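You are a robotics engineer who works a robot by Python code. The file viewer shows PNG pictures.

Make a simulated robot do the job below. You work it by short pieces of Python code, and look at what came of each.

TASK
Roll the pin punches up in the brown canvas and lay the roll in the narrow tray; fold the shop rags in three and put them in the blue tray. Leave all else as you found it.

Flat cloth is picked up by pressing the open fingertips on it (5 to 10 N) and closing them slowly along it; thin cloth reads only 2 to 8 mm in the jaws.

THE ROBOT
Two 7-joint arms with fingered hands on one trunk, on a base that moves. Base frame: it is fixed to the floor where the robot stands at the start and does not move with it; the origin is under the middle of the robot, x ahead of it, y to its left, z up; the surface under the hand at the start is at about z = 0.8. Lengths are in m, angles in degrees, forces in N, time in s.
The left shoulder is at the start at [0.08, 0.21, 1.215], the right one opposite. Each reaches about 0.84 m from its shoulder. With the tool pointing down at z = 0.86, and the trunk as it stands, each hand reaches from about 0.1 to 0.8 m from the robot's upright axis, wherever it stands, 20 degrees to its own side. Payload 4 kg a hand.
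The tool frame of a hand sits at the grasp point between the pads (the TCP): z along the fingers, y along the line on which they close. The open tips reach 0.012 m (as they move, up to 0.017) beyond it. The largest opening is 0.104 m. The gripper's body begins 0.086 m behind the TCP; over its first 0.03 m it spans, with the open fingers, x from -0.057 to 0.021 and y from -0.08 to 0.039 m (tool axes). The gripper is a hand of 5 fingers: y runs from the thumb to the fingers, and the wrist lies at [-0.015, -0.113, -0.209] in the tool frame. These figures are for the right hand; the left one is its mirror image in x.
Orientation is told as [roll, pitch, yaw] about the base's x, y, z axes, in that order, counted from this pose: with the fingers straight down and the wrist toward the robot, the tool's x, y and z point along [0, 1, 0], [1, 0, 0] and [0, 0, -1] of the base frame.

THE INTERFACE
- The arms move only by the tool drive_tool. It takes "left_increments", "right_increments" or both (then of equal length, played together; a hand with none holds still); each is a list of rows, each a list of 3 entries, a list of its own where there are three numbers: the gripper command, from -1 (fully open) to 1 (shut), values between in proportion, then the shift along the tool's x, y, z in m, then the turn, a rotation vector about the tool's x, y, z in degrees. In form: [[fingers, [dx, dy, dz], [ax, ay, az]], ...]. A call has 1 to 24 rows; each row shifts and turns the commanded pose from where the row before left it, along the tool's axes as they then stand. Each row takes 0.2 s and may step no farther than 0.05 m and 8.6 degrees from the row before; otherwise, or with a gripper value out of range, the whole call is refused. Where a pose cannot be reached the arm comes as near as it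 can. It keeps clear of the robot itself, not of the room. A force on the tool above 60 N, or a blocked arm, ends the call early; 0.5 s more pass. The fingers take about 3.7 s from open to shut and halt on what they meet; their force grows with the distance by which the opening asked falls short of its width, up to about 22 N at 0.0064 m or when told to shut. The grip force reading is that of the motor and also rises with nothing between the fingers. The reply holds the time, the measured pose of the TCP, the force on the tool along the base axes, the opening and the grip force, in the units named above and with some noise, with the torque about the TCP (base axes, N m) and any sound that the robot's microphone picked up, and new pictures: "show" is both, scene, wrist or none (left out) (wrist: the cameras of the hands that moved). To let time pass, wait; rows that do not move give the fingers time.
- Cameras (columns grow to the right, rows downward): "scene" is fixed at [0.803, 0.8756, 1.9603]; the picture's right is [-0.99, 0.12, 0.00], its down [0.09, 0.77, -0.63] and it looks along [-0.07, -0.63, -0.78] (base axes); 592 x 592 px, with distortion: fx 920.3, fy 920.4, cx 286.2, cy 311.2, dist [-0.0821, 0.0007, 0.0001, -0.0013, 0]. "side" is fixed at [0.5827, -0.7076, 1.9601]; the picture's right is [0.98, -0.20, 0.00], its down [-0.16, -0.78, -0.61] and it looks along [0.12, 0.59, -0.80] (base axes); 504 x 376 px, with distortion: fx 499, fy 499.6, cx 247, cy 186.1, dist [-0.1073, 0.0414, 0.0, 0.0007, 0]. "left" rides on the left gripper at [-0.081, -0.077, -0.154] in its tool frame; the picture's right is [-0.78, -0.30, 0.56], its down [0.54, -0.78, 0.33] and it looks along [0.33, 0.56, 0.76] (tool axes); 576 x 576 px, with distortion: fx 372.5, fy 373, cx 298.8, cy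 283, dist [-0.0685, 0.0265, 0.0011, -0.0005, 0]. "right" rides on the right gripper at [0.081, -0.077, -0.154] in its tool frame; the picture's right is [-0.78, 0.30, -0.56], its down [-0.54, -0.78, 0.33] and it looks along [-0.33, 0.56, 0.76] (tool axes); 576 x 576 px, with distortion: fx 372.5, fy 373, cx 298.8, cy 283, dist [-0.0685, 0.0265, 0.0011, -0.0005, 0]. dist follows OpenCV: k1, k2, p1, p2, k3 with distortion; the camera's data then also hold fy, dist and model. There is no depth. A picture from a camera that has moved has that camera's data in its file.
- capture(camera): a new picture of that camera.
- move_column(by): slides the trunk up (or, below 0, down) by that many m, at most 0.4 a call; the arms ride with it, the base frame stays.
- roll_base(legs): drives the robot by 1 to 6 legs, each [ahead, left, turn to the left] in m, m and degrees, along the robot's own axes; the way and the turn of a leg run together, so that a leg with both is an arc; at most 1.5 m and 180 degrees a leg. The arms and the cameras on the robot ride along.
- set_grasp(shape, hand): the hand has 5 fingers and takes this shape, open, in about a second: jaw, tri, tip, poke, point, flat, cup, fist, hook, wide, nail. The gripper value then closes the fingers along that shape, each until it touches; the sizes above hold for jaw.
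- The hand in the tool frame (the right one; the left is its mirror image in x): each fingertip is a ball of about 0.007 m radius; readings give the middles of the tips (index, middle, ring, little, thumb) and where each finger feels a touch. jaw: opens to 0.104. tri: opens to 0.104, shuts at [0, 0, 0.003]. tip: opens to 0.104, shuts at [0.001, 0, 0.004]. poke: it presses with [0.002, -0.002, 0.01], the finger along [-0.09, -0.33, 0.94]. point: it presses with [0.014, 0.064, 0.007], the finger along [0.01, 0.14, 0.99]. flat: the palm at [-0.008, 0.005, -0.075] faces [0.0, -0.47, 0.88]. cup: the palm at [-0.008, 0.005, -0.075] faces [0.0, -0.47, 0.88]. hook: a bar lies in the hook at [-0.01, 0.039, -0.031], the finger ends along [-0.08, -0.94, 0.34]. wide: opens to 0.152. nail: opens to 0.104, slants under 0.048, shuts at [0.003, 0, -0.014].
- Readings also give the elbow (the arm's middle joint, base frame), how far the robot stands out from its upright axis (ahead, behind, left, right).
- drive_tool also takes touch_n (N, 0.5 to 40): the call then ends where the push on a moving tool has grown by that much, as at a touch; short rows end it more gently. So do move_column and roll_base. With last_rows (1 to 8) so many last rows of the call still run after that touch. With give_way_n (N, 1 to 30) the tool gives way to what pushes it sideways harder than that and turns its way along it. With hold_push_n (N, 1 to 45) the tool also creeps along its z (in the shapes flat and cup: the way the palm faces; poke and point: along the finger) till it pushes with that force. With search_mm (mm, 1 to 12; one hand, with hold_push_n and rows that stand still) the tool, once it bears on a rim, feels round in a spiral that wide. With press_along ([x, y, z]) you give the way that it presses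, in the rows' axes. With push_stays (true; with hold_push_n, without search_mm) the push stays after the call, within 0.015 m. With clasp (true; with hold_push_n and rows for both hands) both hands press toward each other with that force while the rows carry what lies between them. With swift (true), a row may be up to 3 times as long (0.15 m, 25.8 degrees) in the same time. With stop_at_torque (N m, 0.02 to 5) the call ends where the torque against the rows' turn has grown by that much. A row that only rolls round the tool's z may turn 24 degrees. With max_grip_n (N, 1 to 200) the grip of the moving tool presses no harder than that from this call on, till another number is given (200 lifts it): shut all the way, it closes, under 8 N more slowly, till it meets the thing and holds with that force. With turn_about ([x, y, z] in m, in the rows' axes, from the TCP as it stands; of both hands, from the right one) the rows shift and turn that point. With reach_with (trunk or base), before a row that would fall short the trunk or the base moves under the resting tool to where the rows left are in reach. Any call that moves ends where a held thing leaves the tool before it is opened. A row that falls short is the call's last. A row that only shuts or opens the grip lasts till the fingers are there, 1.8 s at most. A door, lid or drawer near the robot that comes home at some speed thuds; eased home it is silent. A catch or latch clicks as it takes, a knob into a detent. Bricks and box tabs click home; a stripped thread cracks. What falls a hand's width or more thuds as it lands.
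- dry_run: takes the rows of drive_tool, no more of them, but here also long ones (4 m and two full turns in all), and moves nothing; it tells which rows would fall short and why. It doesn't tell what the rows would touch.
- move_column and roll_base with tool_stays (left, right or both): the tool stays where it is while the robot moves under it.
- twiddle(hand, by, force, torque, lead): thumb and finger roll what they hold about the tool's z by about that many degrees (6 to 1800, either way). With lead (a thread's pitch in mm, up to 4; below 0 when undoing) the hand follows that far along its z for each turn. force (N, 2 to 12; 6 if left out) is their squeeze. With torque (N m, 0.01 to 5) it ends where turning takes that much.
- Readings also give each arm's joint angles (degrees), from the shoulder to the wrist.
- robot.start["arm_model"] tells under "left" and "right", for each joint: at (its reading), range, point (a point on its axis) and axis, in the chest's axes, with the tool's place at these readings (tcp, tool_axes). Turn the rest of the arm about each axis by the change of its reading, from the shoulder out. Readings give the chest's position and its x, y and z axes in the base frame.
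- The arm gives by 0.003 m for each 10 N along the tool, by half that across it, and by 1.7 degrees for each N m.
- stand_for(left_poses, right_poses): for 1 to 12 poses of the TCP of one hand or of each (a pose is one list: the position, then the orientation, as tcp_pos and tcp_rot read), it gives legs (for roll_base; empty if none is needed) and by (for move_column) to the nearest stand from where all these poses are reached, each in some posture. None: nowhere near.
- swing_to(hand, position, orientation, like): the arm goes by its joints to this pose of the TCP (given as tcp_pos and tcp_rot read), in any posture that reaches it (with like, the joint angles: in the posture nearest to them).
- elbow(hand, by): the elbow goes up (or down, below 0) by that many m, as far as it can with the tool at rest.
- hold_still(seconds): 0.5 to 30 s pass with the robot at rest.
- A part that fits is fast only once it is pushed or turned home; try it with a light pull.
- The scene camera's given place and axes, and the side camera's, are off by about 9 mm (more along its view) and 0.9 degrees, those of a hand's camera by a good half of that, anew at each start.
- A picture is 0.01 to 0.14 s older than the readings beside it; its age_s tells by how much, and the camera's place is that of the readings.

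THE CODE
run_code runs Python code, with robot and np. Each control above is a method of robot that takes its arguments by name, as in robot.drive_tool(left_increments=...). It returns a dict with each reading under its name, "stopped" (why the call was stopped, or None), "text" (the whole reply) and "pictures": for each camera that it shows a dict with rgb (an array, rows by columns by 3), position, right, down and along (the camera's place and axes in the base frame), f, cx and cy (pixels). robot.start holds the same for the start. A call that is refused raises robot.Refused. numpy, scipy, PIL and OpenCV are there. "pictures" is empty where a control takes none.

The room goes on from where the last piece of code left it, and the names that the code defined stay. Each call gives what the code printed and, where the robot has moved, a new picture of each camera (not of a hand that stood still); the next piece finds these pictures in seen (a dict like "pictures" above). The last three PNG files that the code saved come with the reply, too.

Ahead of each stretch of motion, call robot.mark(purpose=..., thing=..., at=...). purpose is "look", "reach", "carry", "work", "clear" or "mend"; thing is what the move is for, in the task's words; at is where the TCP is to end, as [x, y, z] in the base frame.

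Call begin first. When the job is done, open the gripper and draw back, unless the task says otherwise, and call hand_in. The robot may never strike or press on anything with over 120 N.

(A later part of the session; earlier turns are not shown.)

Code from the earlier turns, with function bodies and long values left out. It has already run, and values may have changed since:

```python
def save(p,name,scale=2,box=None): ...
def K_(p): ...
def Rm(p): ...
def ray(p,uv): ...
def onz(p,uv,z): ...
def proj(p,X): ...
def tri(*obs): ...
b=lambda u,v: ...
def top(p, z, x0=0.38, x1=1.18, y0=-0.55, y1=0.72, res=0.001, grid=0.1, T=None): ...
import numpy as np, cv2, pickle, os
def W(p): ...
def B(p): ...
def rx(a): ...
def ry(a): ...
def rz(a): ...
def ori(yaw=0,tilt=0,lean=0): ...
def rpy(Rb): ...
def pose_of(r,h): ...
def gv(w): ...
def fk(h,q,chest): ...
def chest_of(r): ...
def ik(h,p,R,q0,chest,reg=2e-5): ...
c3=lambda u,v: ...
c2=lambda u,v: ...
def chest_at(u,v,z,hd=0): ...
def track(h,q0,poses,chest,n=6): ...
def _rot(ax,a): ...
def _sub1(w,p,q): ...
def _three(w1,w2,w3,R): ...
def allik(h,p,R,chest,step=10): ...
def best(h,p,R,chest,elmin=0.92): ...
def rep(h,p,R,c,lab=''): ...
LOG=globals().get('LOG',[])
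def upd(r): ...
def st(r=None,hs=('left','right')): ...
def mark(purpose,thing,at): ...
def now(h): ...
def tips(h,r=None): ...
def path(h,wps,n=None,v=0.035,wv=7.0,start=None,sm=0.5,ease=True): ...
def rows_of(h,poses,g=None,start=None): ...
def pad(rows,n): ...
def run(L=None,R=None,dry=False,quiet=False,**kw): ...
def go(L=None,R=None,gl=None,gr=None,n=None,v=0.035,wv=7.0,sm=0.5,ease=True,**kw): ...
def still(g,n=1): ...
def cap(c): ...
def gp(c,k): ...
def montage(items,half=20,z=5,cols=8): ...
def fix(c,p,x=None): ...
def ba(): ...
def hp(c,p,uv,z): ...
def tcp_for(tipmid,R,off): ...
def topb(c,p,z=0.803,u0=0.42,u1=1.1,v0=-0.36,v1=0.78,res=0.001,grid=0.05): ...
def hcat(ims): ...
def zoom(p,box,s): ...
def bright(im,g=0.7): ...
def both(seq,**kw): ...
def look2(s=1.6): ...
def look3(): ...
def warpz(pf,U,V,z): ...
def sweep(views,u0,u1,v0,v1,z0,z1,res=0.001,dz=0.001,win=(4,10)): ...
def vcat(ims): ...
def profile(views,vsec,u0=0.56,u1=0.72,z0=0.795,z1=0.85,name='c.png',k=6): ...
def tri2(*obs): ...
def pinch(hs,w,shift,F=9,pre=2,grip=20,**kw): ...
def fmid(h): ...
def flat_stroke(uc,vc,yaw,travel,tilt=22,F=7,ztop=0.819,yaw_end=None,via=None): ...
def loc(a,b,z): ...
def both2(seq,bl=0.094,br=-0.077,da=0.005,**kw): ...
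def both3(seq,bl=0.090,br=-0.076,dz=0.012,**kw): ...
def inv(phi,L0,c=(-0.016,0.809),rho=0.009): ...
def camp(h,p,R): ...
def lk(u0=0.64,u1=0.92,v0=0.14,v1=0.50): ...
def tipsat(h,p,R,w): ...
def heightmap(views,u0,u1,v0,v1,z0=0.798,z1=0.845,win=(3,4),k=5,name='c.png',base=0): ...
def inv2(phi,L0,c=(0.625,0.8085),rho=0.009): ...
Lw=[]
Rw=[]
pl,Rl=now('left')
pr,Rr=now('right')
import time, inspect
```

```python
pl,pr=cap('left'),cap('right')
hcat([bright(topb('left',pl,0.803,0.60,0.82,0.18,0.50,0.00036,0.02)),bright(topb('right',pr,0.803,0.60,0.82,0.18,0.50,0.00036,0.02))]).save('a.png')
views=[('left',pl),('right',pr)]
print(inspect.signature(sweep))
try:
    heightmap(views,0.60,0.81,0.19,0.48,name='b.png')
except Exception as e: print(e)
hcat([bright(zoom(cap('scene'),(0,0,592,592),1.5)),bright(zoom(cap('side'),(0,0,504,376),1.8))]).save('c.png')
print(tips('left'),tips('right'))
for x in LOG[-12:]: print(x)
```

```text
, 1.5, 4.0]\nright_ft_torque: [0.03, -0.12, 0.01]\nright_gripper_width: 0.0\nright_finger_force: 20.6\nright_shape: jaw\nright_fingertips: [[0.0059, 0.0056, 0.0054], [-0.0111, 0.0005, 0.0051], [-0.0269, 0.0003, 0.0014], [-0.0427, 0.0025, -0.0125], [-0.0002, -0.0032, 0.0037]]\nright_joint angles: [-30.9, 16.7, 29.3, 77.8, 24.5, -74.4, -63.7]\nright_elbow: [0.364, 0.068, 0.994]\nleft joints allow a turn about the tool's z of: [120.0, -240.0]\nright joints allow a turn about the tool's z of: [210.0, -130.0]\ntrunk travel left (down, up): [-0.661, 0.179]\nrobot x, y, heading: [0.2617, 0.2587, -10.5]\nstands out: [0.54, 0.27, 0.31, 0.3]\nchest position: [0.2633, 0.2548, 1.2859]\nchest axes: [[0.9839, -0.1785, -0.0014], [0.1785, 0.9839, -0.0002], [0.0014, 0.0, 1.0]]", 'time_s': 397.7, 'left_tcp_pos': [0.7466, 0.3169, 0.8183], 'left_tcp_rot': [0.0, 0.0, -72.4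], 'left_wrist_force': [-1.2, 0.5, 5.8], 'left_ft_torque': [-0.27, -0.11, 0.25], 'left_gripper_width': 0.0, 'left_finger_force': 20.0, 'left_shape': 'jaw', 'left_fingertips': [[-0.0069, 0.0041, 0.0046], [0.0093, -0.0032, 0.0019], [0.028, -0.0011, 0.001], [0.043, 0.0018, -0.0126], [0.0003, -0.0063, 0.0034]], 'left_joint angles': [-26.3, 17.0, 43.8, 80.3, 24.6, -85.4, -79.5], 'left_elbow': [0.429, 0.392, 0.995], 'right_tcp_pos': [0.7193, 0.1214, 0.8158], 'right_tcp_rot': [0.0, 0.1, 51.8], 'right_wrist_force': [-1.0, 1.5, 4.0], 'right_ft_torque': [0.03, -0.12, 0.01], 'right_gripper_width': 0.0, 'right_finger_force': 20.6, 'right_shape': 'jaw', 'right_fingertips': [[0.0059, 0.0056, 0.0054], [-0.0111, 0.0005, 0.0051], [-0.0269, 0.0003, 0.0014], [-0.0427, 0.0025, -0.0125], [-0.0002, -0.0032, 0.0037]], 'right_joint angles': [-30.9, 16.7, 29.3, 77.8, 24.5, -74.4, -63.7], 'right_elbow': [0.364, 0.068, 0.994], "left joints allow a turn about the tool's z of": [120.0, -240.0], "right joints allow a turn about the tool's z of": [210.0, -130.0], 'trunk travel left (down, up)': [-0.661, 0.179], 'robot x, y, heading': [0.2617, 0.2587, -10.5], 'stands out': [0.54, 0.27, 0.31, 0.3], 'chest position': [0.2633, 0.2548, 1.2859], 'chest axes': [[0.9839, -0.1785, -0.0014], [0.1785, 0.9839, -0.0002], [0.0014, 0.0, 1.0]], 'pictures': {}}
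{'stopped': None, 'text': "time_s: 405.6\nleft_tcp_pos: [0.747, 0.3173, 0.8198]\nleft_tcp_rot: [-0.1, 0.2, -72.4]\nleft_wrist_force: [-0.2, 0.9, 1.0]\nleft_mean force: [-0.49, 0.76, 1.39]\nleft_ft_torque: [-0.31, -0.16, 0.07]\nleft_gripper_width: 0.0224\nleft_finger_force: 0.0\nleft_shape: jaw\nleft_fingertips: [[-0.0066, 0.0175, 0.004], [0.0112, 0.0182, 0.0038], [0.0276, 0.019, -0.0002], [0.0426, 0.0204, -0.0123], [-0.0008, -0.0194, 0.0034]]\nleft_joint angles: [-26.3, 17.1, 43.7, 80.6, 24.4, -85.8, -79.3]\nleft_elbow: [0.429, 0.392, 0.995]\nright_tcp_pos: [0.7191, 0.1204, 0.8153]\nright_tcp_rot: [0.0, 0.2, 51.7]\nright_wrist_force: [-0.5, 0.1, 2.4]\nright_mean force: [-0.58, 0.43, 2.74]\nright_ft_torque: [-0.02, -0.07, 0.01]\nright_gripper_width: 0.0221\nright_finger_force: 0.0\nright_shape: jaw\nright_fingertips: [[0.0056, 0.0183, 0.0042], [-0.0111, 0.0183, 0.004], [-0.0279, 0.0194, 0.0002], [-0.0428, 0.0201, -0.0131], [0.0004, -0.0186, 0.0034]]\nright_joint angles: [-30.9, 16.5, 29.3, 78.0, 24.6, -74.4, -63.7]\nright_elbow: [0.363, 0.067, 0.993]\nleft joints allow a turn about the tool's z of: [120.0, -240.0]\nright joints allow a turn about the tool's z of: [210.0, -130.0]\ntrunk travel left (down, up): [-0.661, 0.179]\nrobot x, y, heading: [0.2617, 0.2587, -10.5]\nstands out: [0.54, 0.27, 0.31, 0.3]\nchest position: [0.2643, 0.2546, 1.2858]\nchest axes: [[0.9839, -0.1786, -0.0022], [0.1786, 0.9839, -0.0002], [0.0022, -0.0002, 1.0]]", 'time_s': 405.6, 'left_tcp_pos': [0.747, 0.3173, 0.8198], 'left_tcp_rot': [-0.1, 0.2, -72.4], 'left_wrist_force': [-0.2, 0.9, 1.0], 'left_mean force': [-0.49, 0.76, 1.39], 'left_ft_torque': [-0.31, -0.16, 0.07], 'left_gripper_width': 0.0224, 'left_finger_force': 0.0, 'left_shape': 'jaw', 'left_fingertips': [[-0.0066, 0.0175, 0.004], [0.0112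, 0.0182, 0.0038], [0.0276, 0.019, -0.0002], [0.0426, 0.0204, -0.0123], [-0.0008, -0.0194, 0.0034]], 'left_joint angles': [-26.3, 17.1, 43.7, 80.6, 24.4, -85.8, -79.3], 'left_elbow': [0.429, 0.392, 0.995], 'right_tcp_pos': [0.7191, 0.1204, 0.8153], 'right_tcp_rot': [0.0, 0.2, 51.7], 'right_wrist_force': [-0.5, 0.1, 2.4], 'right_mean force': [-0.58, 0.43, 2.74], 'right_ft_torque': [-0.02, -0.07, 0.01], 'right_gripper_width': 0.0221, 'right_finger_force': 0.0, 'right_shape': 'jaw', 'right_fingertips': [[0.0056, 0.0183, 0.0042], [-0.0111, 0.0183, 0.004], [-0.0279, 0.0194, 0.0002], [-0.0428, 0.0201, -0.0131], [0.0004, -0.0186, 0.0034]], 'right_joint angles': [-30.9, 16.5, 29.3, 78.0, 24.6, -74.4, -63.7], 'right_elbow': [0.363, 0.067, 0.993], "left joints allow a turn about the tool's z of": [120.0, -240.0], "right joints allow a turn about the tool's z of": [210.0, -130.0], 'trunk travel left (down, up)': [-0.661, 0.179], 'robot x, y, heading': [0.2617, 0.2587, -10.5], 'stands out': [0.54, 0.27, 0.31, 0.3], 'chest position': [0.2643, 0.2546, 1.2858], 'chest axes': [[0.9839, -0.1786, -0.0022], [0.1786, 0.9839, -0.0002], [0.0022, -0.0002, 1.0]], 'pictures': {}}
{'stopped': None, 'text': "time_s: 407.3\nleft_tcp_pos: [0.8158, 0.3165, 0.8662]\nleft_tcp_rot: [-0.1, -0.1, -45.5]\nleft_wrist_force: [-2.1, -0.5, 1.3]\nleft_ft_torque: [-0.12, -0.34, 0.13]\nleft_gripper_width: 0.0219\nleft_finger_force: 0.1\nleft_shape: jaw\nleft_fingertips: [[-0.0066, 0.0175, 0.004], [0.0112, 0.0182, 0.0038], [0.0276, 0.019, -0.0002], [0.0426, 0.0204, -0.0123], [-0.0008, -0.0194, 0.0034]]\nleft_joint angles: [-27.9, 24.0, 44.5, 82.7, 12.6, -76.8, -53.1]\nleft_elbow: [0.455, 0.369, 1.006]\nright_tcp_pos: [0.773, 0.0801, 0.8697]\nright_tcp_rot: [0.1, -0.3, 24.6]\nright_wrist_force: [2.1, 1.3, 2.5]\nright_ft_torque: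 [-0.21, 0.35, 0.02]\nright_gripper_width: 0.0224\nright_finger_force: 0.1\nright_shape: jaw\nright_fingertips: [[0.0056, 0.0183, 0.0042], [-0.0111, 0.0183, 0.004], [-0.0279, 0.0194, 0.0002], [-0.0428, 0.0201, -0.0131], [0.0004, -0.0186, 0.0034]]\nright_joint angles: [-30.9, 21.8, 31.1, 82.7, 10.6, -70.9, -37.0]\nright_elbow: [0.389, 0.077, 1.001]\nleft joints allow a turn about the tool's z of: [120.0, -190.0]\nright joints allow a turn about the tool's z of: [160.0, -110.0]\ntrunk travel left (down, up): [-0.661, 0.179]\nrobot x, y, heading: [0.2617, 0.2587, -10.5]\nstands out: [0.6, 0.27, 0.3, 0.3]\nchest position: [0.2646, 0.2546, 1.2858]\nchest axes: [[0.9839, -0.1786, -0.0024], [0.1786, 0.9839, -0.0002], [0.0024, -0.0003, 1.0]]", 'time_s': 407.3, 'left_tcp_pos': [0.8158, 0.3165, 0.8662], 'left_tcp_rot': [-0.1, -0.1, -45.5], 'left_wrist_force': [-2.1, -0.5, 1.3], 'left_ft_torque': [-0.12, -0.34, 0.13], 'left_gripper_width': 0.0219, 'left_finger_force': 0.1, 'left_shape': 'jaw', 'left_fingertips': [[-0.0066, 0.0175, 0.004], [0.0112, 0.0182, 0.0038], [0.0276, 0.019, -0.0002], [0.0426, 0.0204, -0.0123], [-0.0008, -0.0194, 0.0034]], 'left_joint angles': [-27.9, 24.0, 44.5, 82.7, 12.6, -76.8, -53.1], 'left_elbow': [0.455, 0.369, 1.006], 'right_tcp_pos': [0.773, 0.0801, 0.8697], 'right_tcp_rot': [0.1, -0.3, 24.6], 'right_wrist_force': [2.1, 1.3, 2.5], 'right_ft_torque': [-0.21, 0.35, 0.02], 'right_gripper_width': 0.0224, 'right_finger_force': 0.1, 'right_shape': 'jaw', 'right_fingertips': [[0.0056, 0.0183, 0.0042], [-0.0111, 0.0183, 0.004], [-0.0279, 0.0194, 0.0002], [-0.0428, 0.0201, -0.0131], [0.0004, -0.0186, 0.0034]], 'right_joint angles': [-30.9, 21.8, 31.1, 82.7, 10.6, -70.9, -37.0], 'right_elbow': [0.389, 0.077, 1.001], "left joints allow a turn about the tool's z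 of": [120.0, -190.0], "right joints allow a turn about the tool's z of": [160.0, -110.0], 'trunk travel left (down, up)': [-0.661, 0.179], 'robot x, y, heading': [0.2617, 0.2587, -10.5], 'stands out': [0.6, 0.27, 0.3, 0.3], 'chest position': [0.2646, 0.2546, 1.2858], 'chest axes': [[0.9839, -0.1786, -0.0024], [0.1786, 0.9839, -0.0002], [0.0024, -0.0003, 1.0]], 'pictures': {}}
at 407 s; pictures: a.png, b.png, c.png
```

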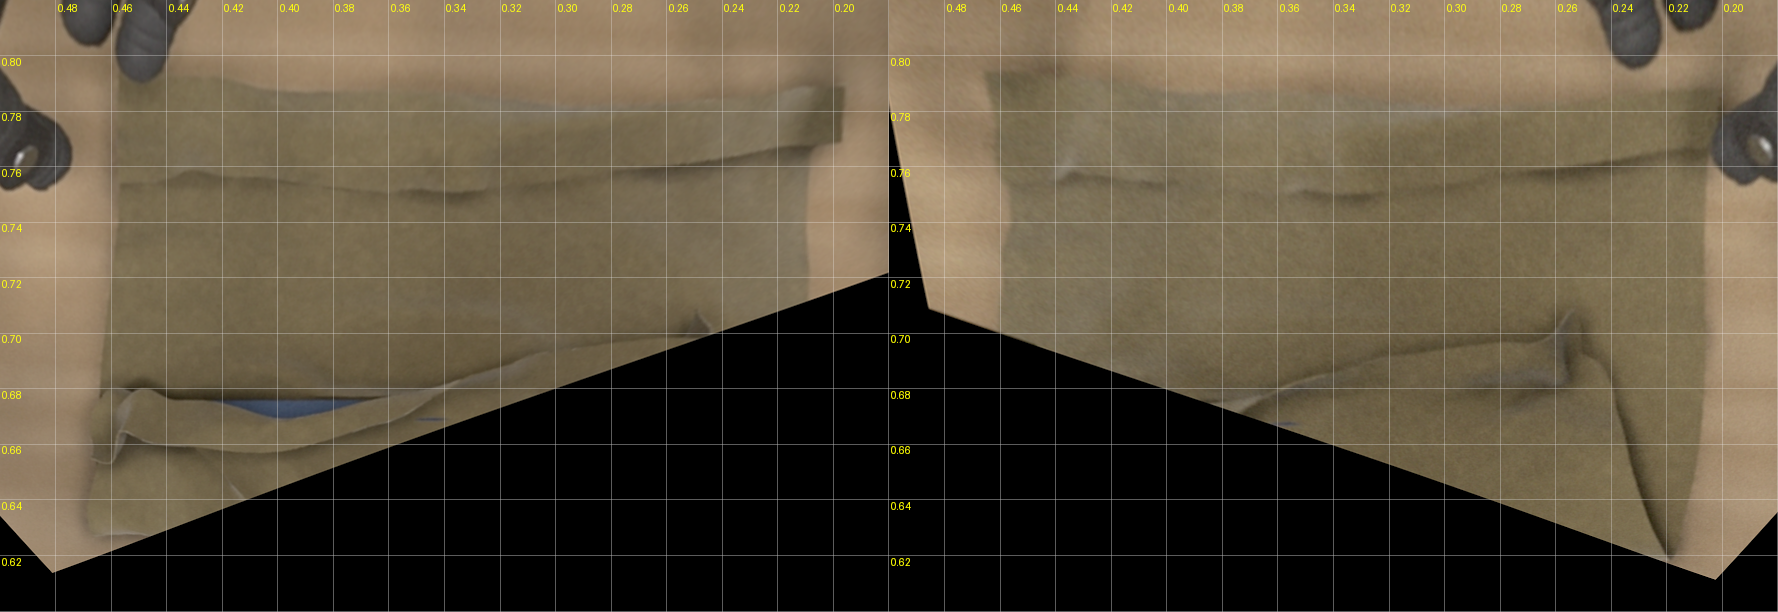

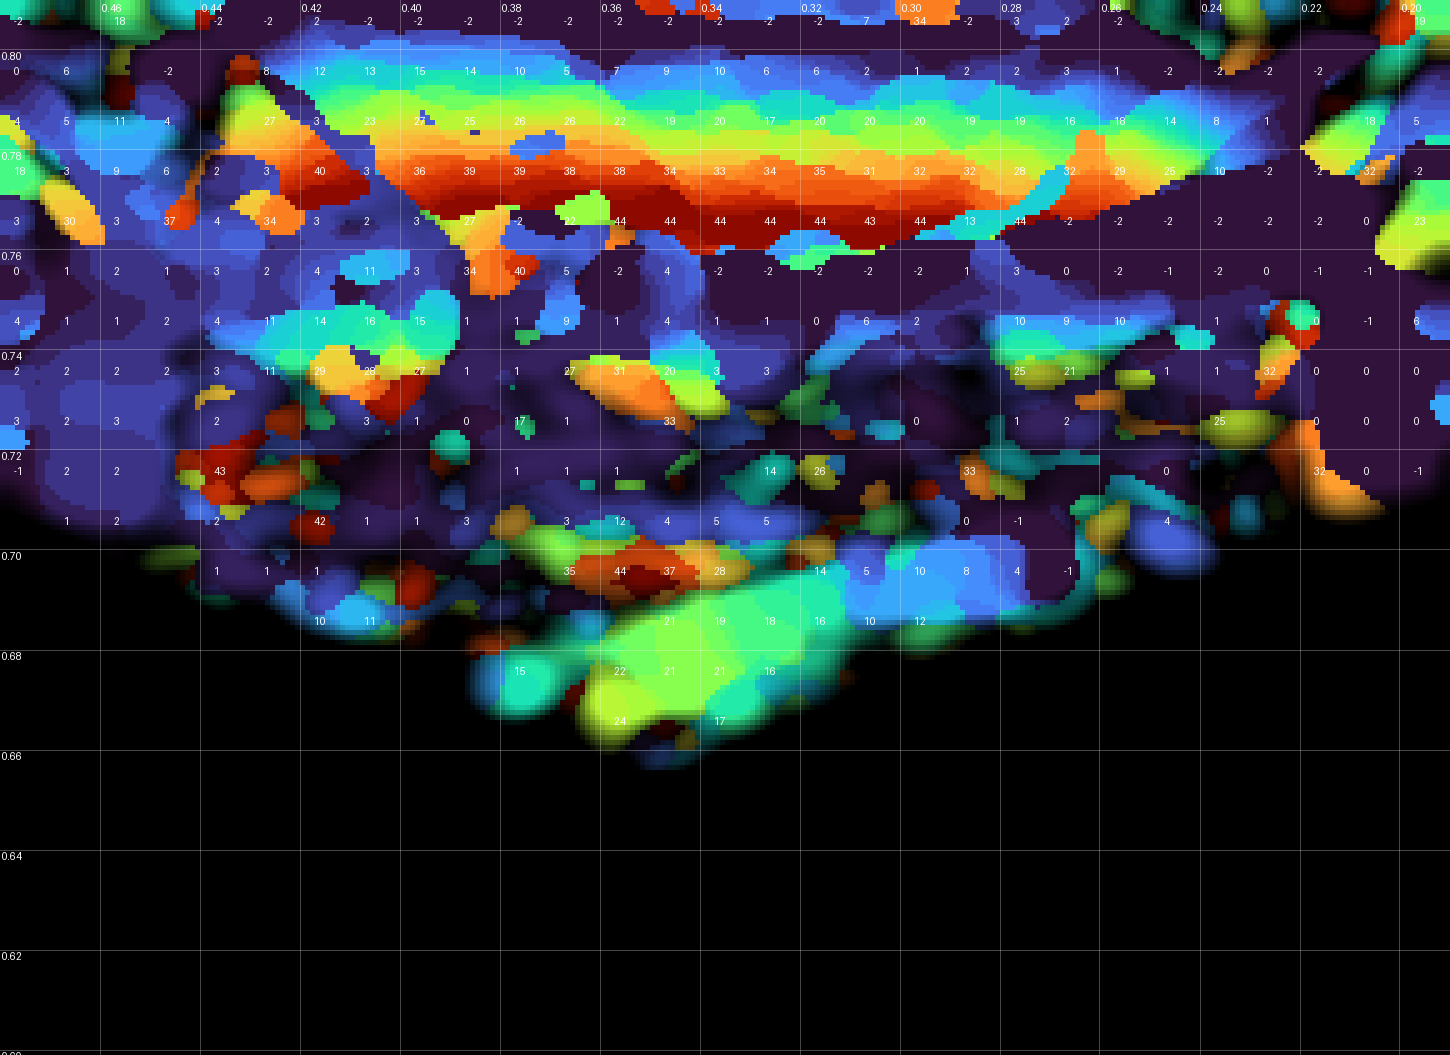

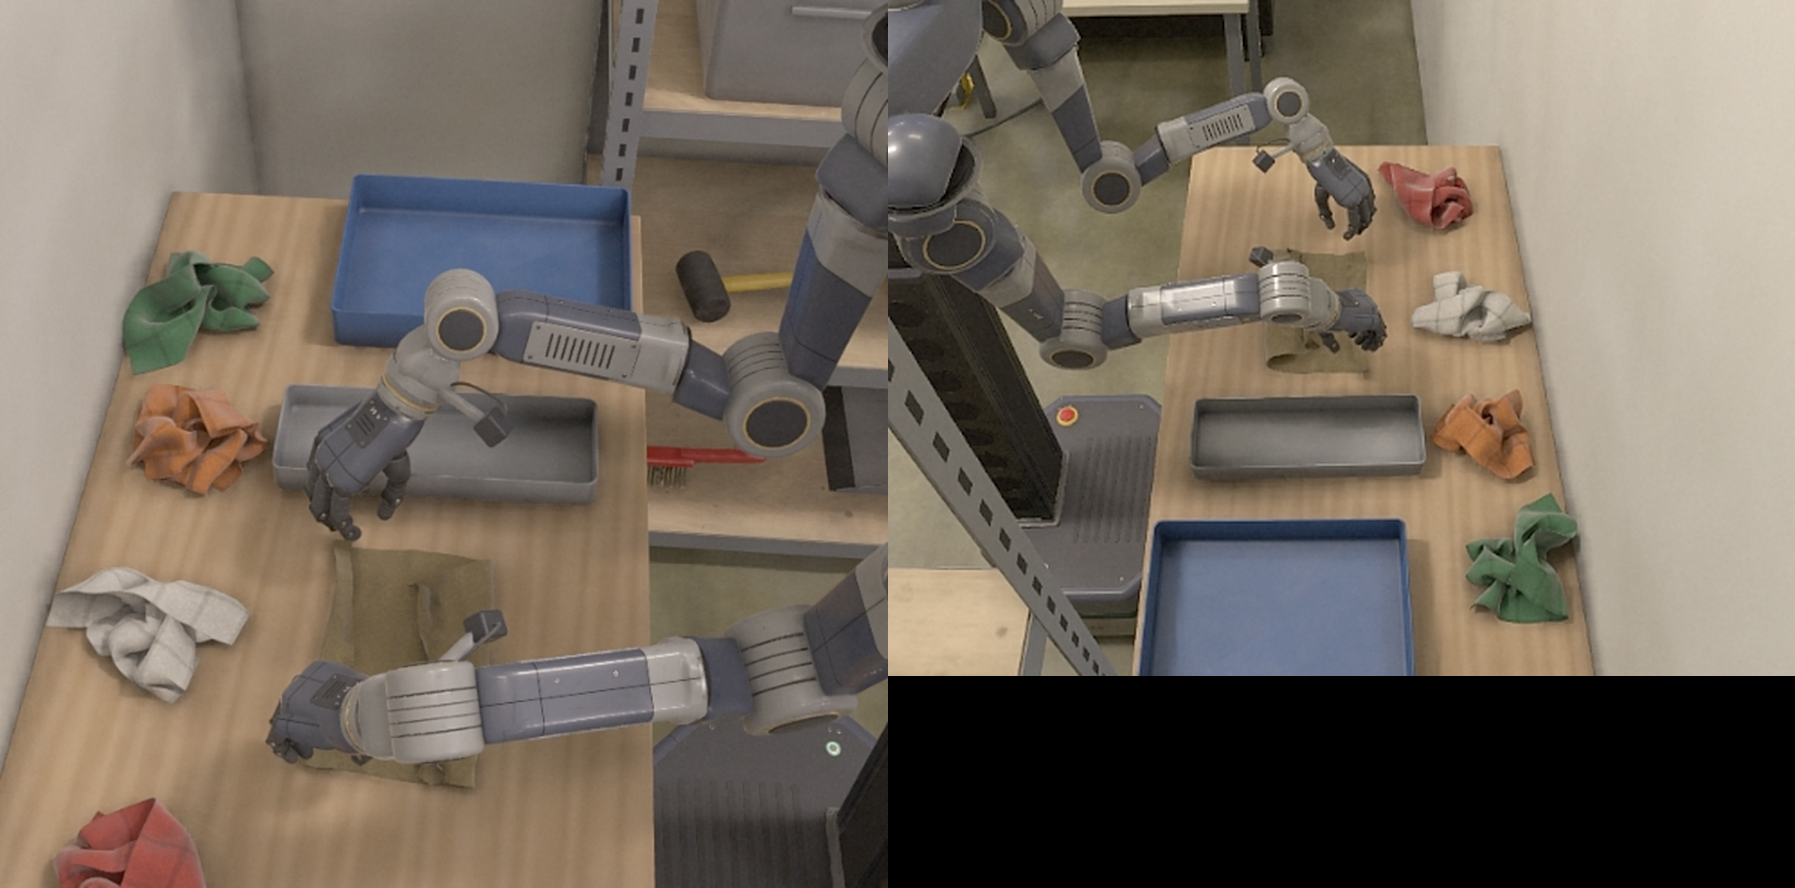

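```python
RL=ori(-15,3); RR=ori(15,-3)
pL=np.array([0.764,0.440,0.8155]); pR=np.array([0.774,0.226,0.8145])
print(camp('left',pL,RL),camp('right',pR,RR))
print(tipsat('left',pL,RL,0.03),tipsat('right',pR,RR,0.03))
mark('reach','brown canvas',pL)
r=go(L=[(pL+[-0.002,0.002,0.02],RL),(pL,RL)],R=[(pR+[-0.003,0,0.02],RR),(pR,RR)],gl=gv(0.03),gr=gv(0.03),v=0.02)
print(tips('left'),tips('right'))
look2()
```

```text
[0.661  0.3837 0.9653] [0.6865 0.2864 0.9723]
[[0.7839 0.4285 0.8127]
 [0.7883 0.4449 0.8122]
 [0.7934 0.4611 0.8167]
 [0.7986 0.4752 0.8288]
 [0.742  0.4459 0.8113]] [[0.7935 0.2374 0.8094]
 [0.7978 0.221  0.8089]
 [0.8034 0.2049 0.8133]
 [0.8099 0.1911 0.8252]
 [0.7517 0.22   0.8127]]
t 408.8 stopped None
  left p [0.7635 0.4399 0.8153] lean,tilt,yaw [  0.1   2.8 -14.9] F [ 0.3 -0.   2.6] w 0.0289 gf 0.1 q [-39.  20.  48.  77.   3. -54. -28.] el [0.35 0.44 1.  ]
  right p [0.7734 0.2262 0.8148] lean,tilt,yaw [ 0.  -3.4 15. ] F [-0.   0.7  1.5] w 0.0286 gf 0.1 q [-34.  25.  32.  69.  -7. -58. -11.] el [0.38 0.16 1.01]
[[0.7829 0.4283 0.8131]
 [0.789  0.4448 0.8122]
 [0.792  0.461  0.8168]
 [0.7969 0.4749 0.8278]
 [0.7415 0.4455 0.8117]] [[0.7935 0.2382 0.8088]
 [0.7976 0.2223 0.8097]
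 [0.8027 0.2046 0.8121]
 [0.8086 0.191  0.8251]
 [0.7507 0.2199 0.8132]]
at 409 s; pictures: scene, right, left, side, a.png
```

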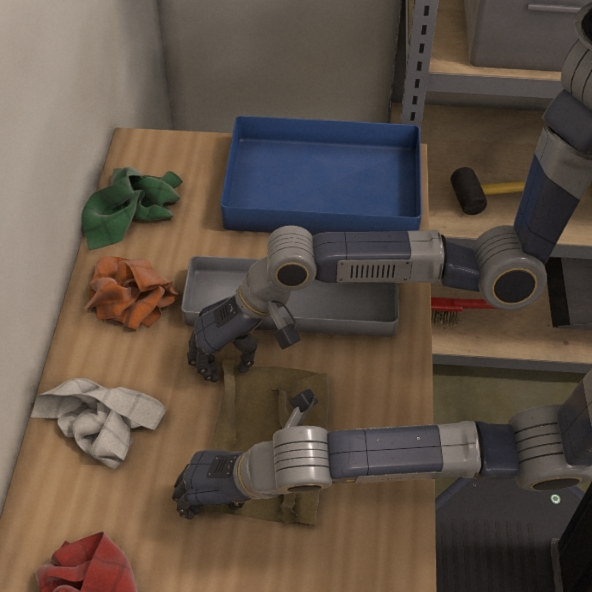

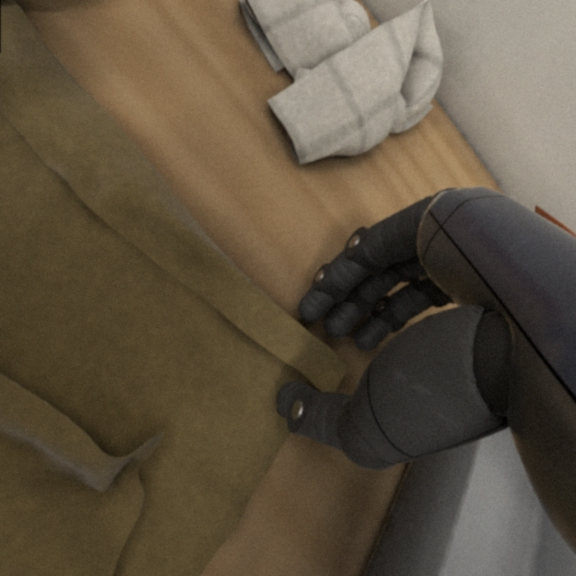

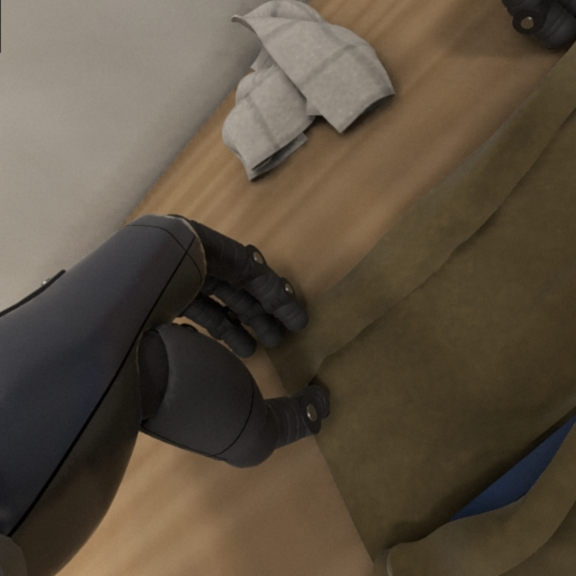

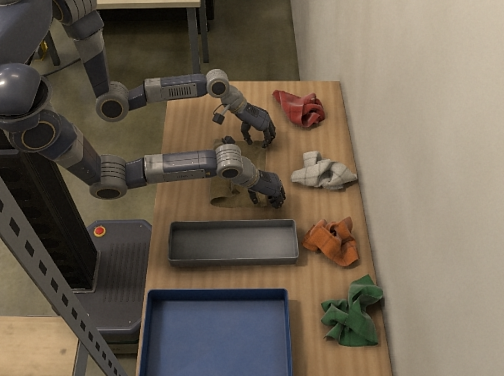

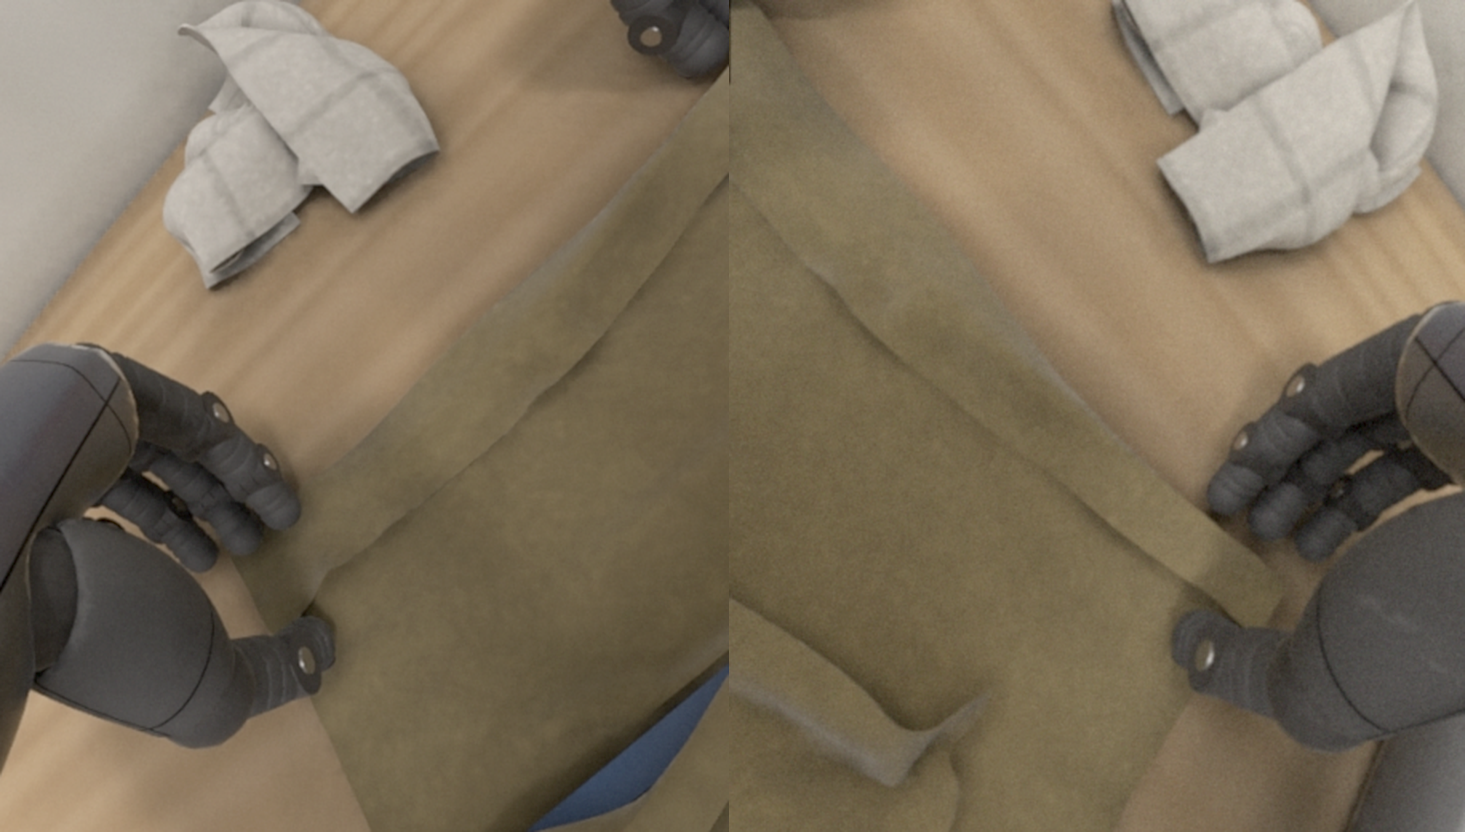

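```python
mark('work','brown canvas',[0.778,0.436,0.84])
r=pinch(['left','right'],0.029,[0.014,0.012],F=6,pre=2)
print(tips('left'),tips('right'))
look2()
```

```text
t 410.9 stopped None
  left p [0.7775 0.4353 0.8137] lean,tilt,yaw [  0.1   2.8 -15. ] F [-3.3 -1.8  5.5] w 0.0 gf 19.9 q [-37.  23.  48.  73.   2. -53. -29.] el [0.36 0.43 1.  ]
  right p [0.7853 0.2292 0.8133] lean,tilt,yaw [-0.1 -3.2 15. ] F [0.8 0.1 5.1] w 0.0 gf 14.9 q [-33.  28.  31.  65.  -8. -56. -12.] el [0.39 0.17 1.01]
  > left_touch: [-, -, -, -, [-0.0033, -0.0142, 0.0138]]
  > right_touch: [-, [-0.0071, 0.0002, 0.0123], -, -, -]
[[0.78   0.4274 0.8096]
 [0.7819 0.4453 0.8099]
 [0.7844 0.4624 0.8123]
 [0.7898 0.477  0.8258]
 [0.7676 0.4374 0.8095]] [[0.7885 0.2365 0.8081]
 [0.7887 0.2192 0.8081]
 [0.792  0.2021 0.8131]
 [0.7993 0.1892 0.8256]
 [0.7784 0.2273 0.8104]]
at 412 s; pictures: scene, right, left, side, a.png
```

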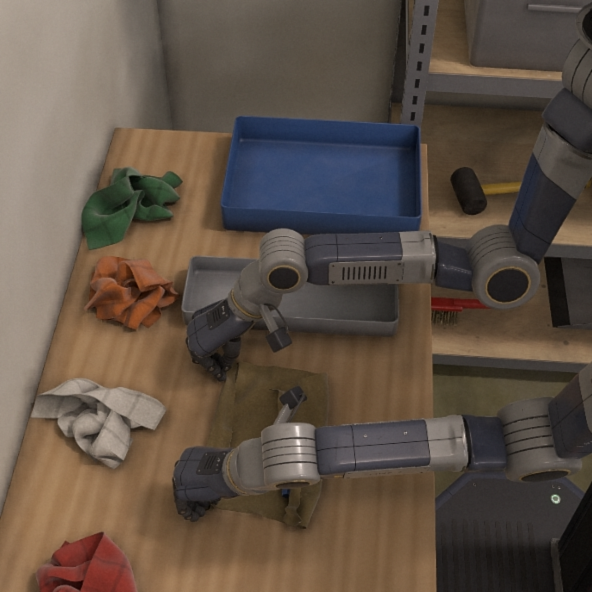

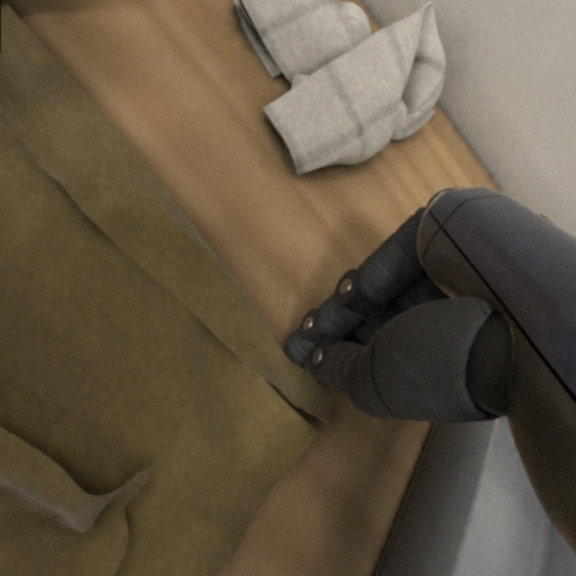

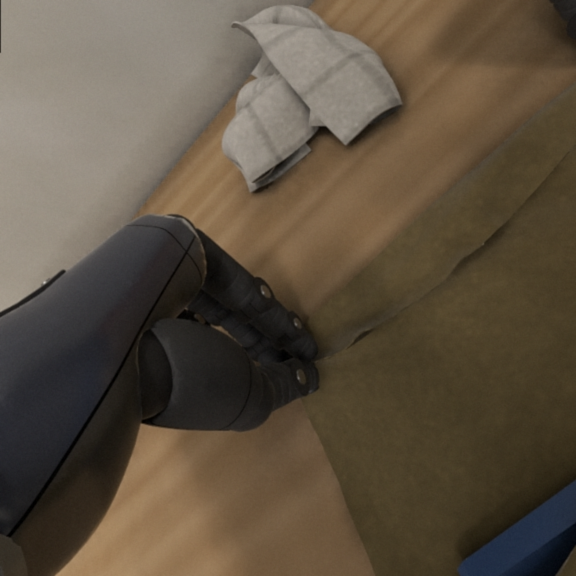

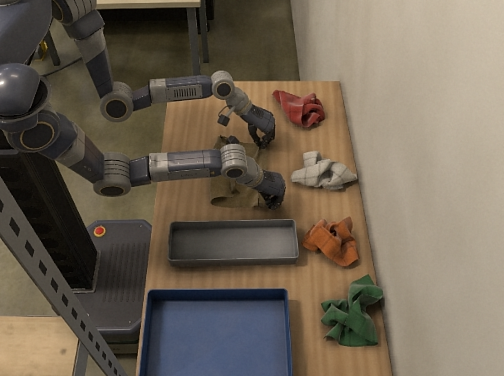

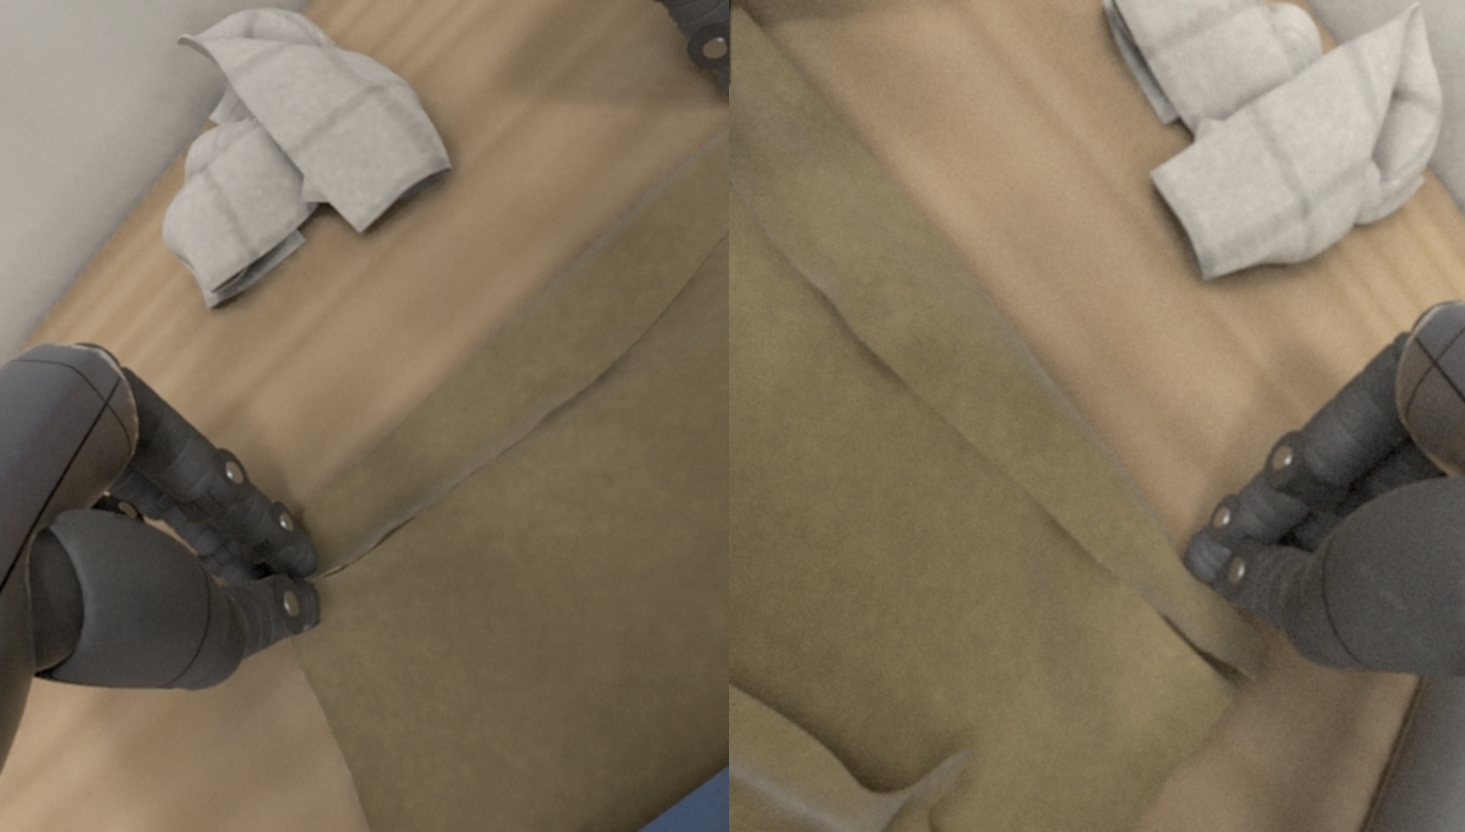

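```python
pl,pr=cap('left'),cap('right')
hcat([bright(topb('left',pl,0.803,0.60,0.84,0.18,0.50,0.00036,0.02)),bright(topb('right',pr,0.803,0.60,0.84,0.18,0.50,0.00036,0.02))]).save('a.png')
hcat([bright(zoom(pl,(220,260,420,460),4)),bright(zoom(pr,(220,280,420,480),4))]).save('b.png')
look3()
import shutil; shutil.copy('b.png','c.png')
hcat([bright(zoom(pl,(220,260,420,460),4)),bright(zoom(pr,(220,280,420,480),4))]).save('b.png')
```

```text
at 416 s; pictures: a.png, c.png, b.png
```

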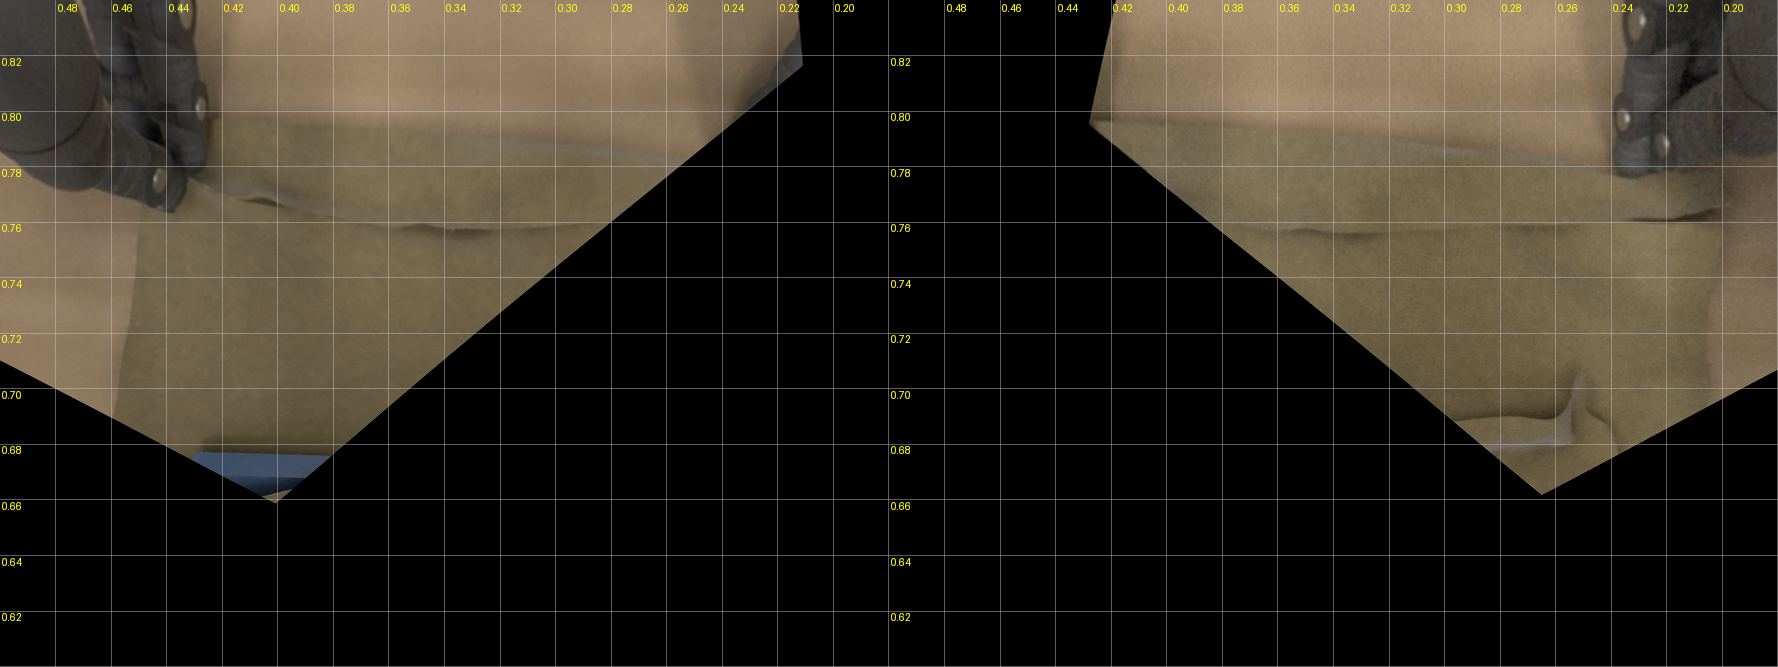

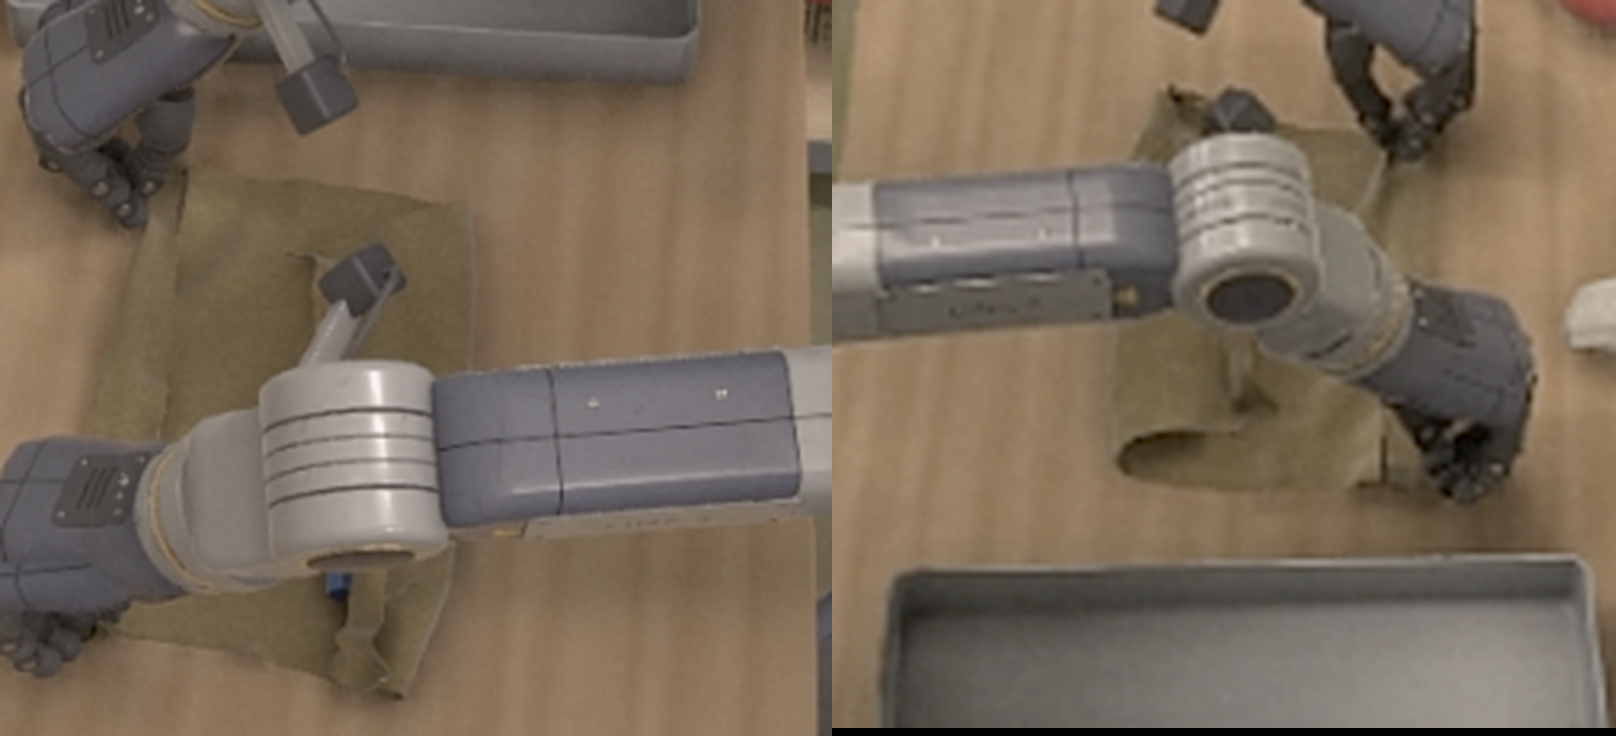

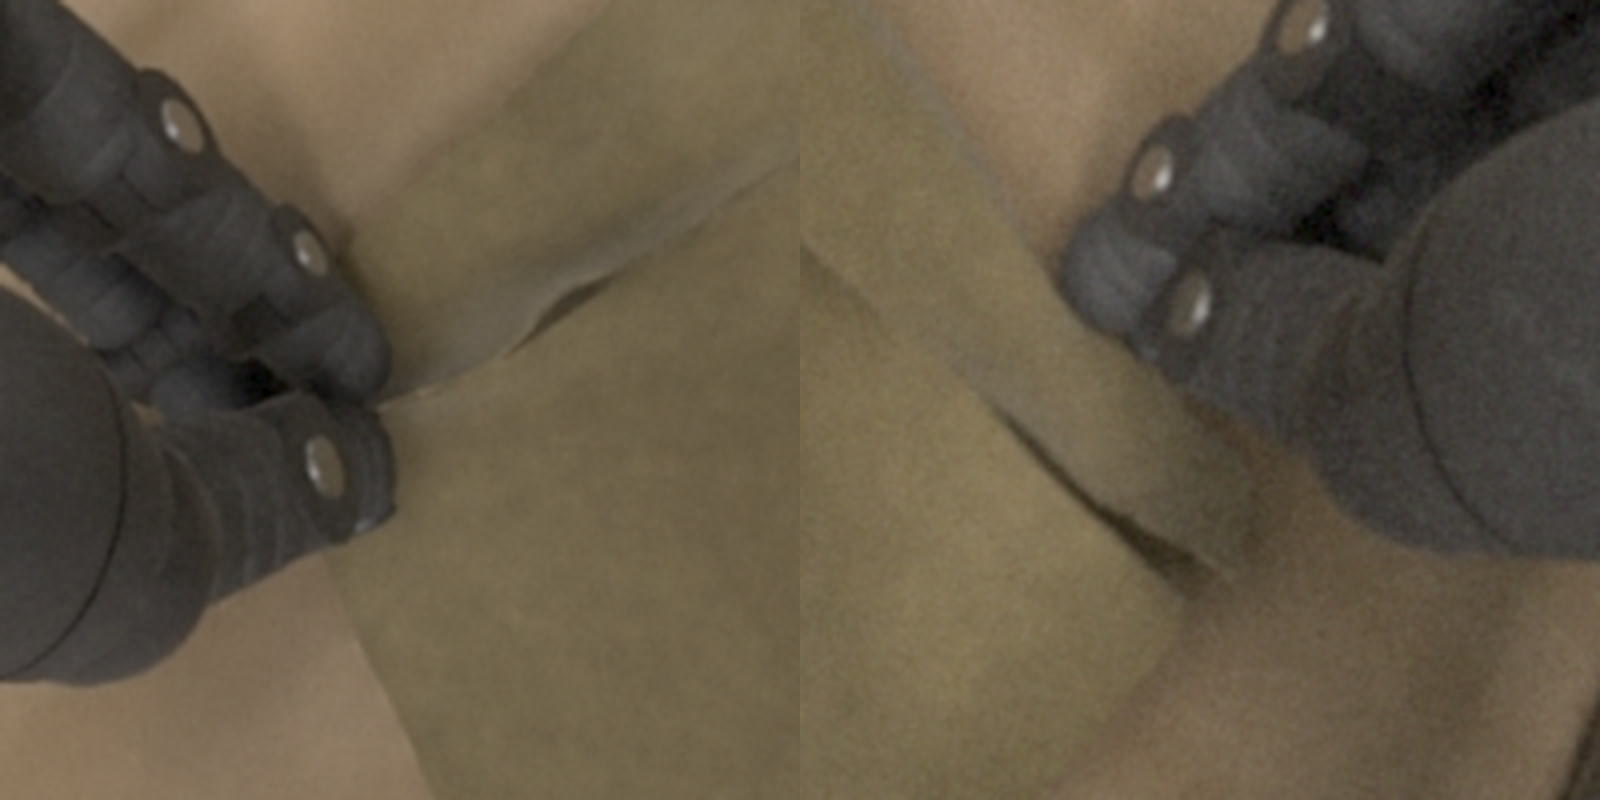

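```python
mark('mend','brown canvas',[0.745,0.43,0.825])
pl0,Rl0=now('left'); pr0,Rr0=now('right')
RL=ori(-15,1.2); RR=ori(15,1.2)
r=run(still(gv(0.03),1)+rows_of('left',path('left',[(pl0+[-0.004,0,0.012],RL),([0.752,0.432,0.829],RL)],n=4),g=gv(0.03)),
      still(gv(0.03),1)+rows_of('right',path('right',[(pr0+[-0.002,0,0.012],RR),([0.745,0.232,0.827],RR)],n=4),g=gv(0.03)))
pl,pr=cap('left'),cap('right')
hcat([bright(topb('left',pl,0.803,0.60,0.84,0.18,0.50,0.00036,0.02)),bright(topb('right',pr,0.803,0.60,0.84,0.18,0.50,0.00036,0.02))]).save('b.png')
look2()
```

```text
t 419.5 stopped None
  left p [0.7526 0.4325 0.8266] lean,tilt,yaw [  0.1   1.3 -14.9] F [-1.2 -0.3  1.7] w 0.0294 gf 0.2 q [-41.  19.  47.  80.   1. -58. -25.] el [0.34 0.44 1.  ]
  right p [0.7448 0.2322 0.8244] lean,tilt,yaw [ 0.1  1.1 15. ] F [ 2.5 -0.3  3.2] w 0.03 gf 0.0 q [-39.  17.  30.  79.  -4. -56.  -7.] el [0.34 0.14 0.99]
at 420 s; pictures: scene, right, left, side, b.png, a.png
```

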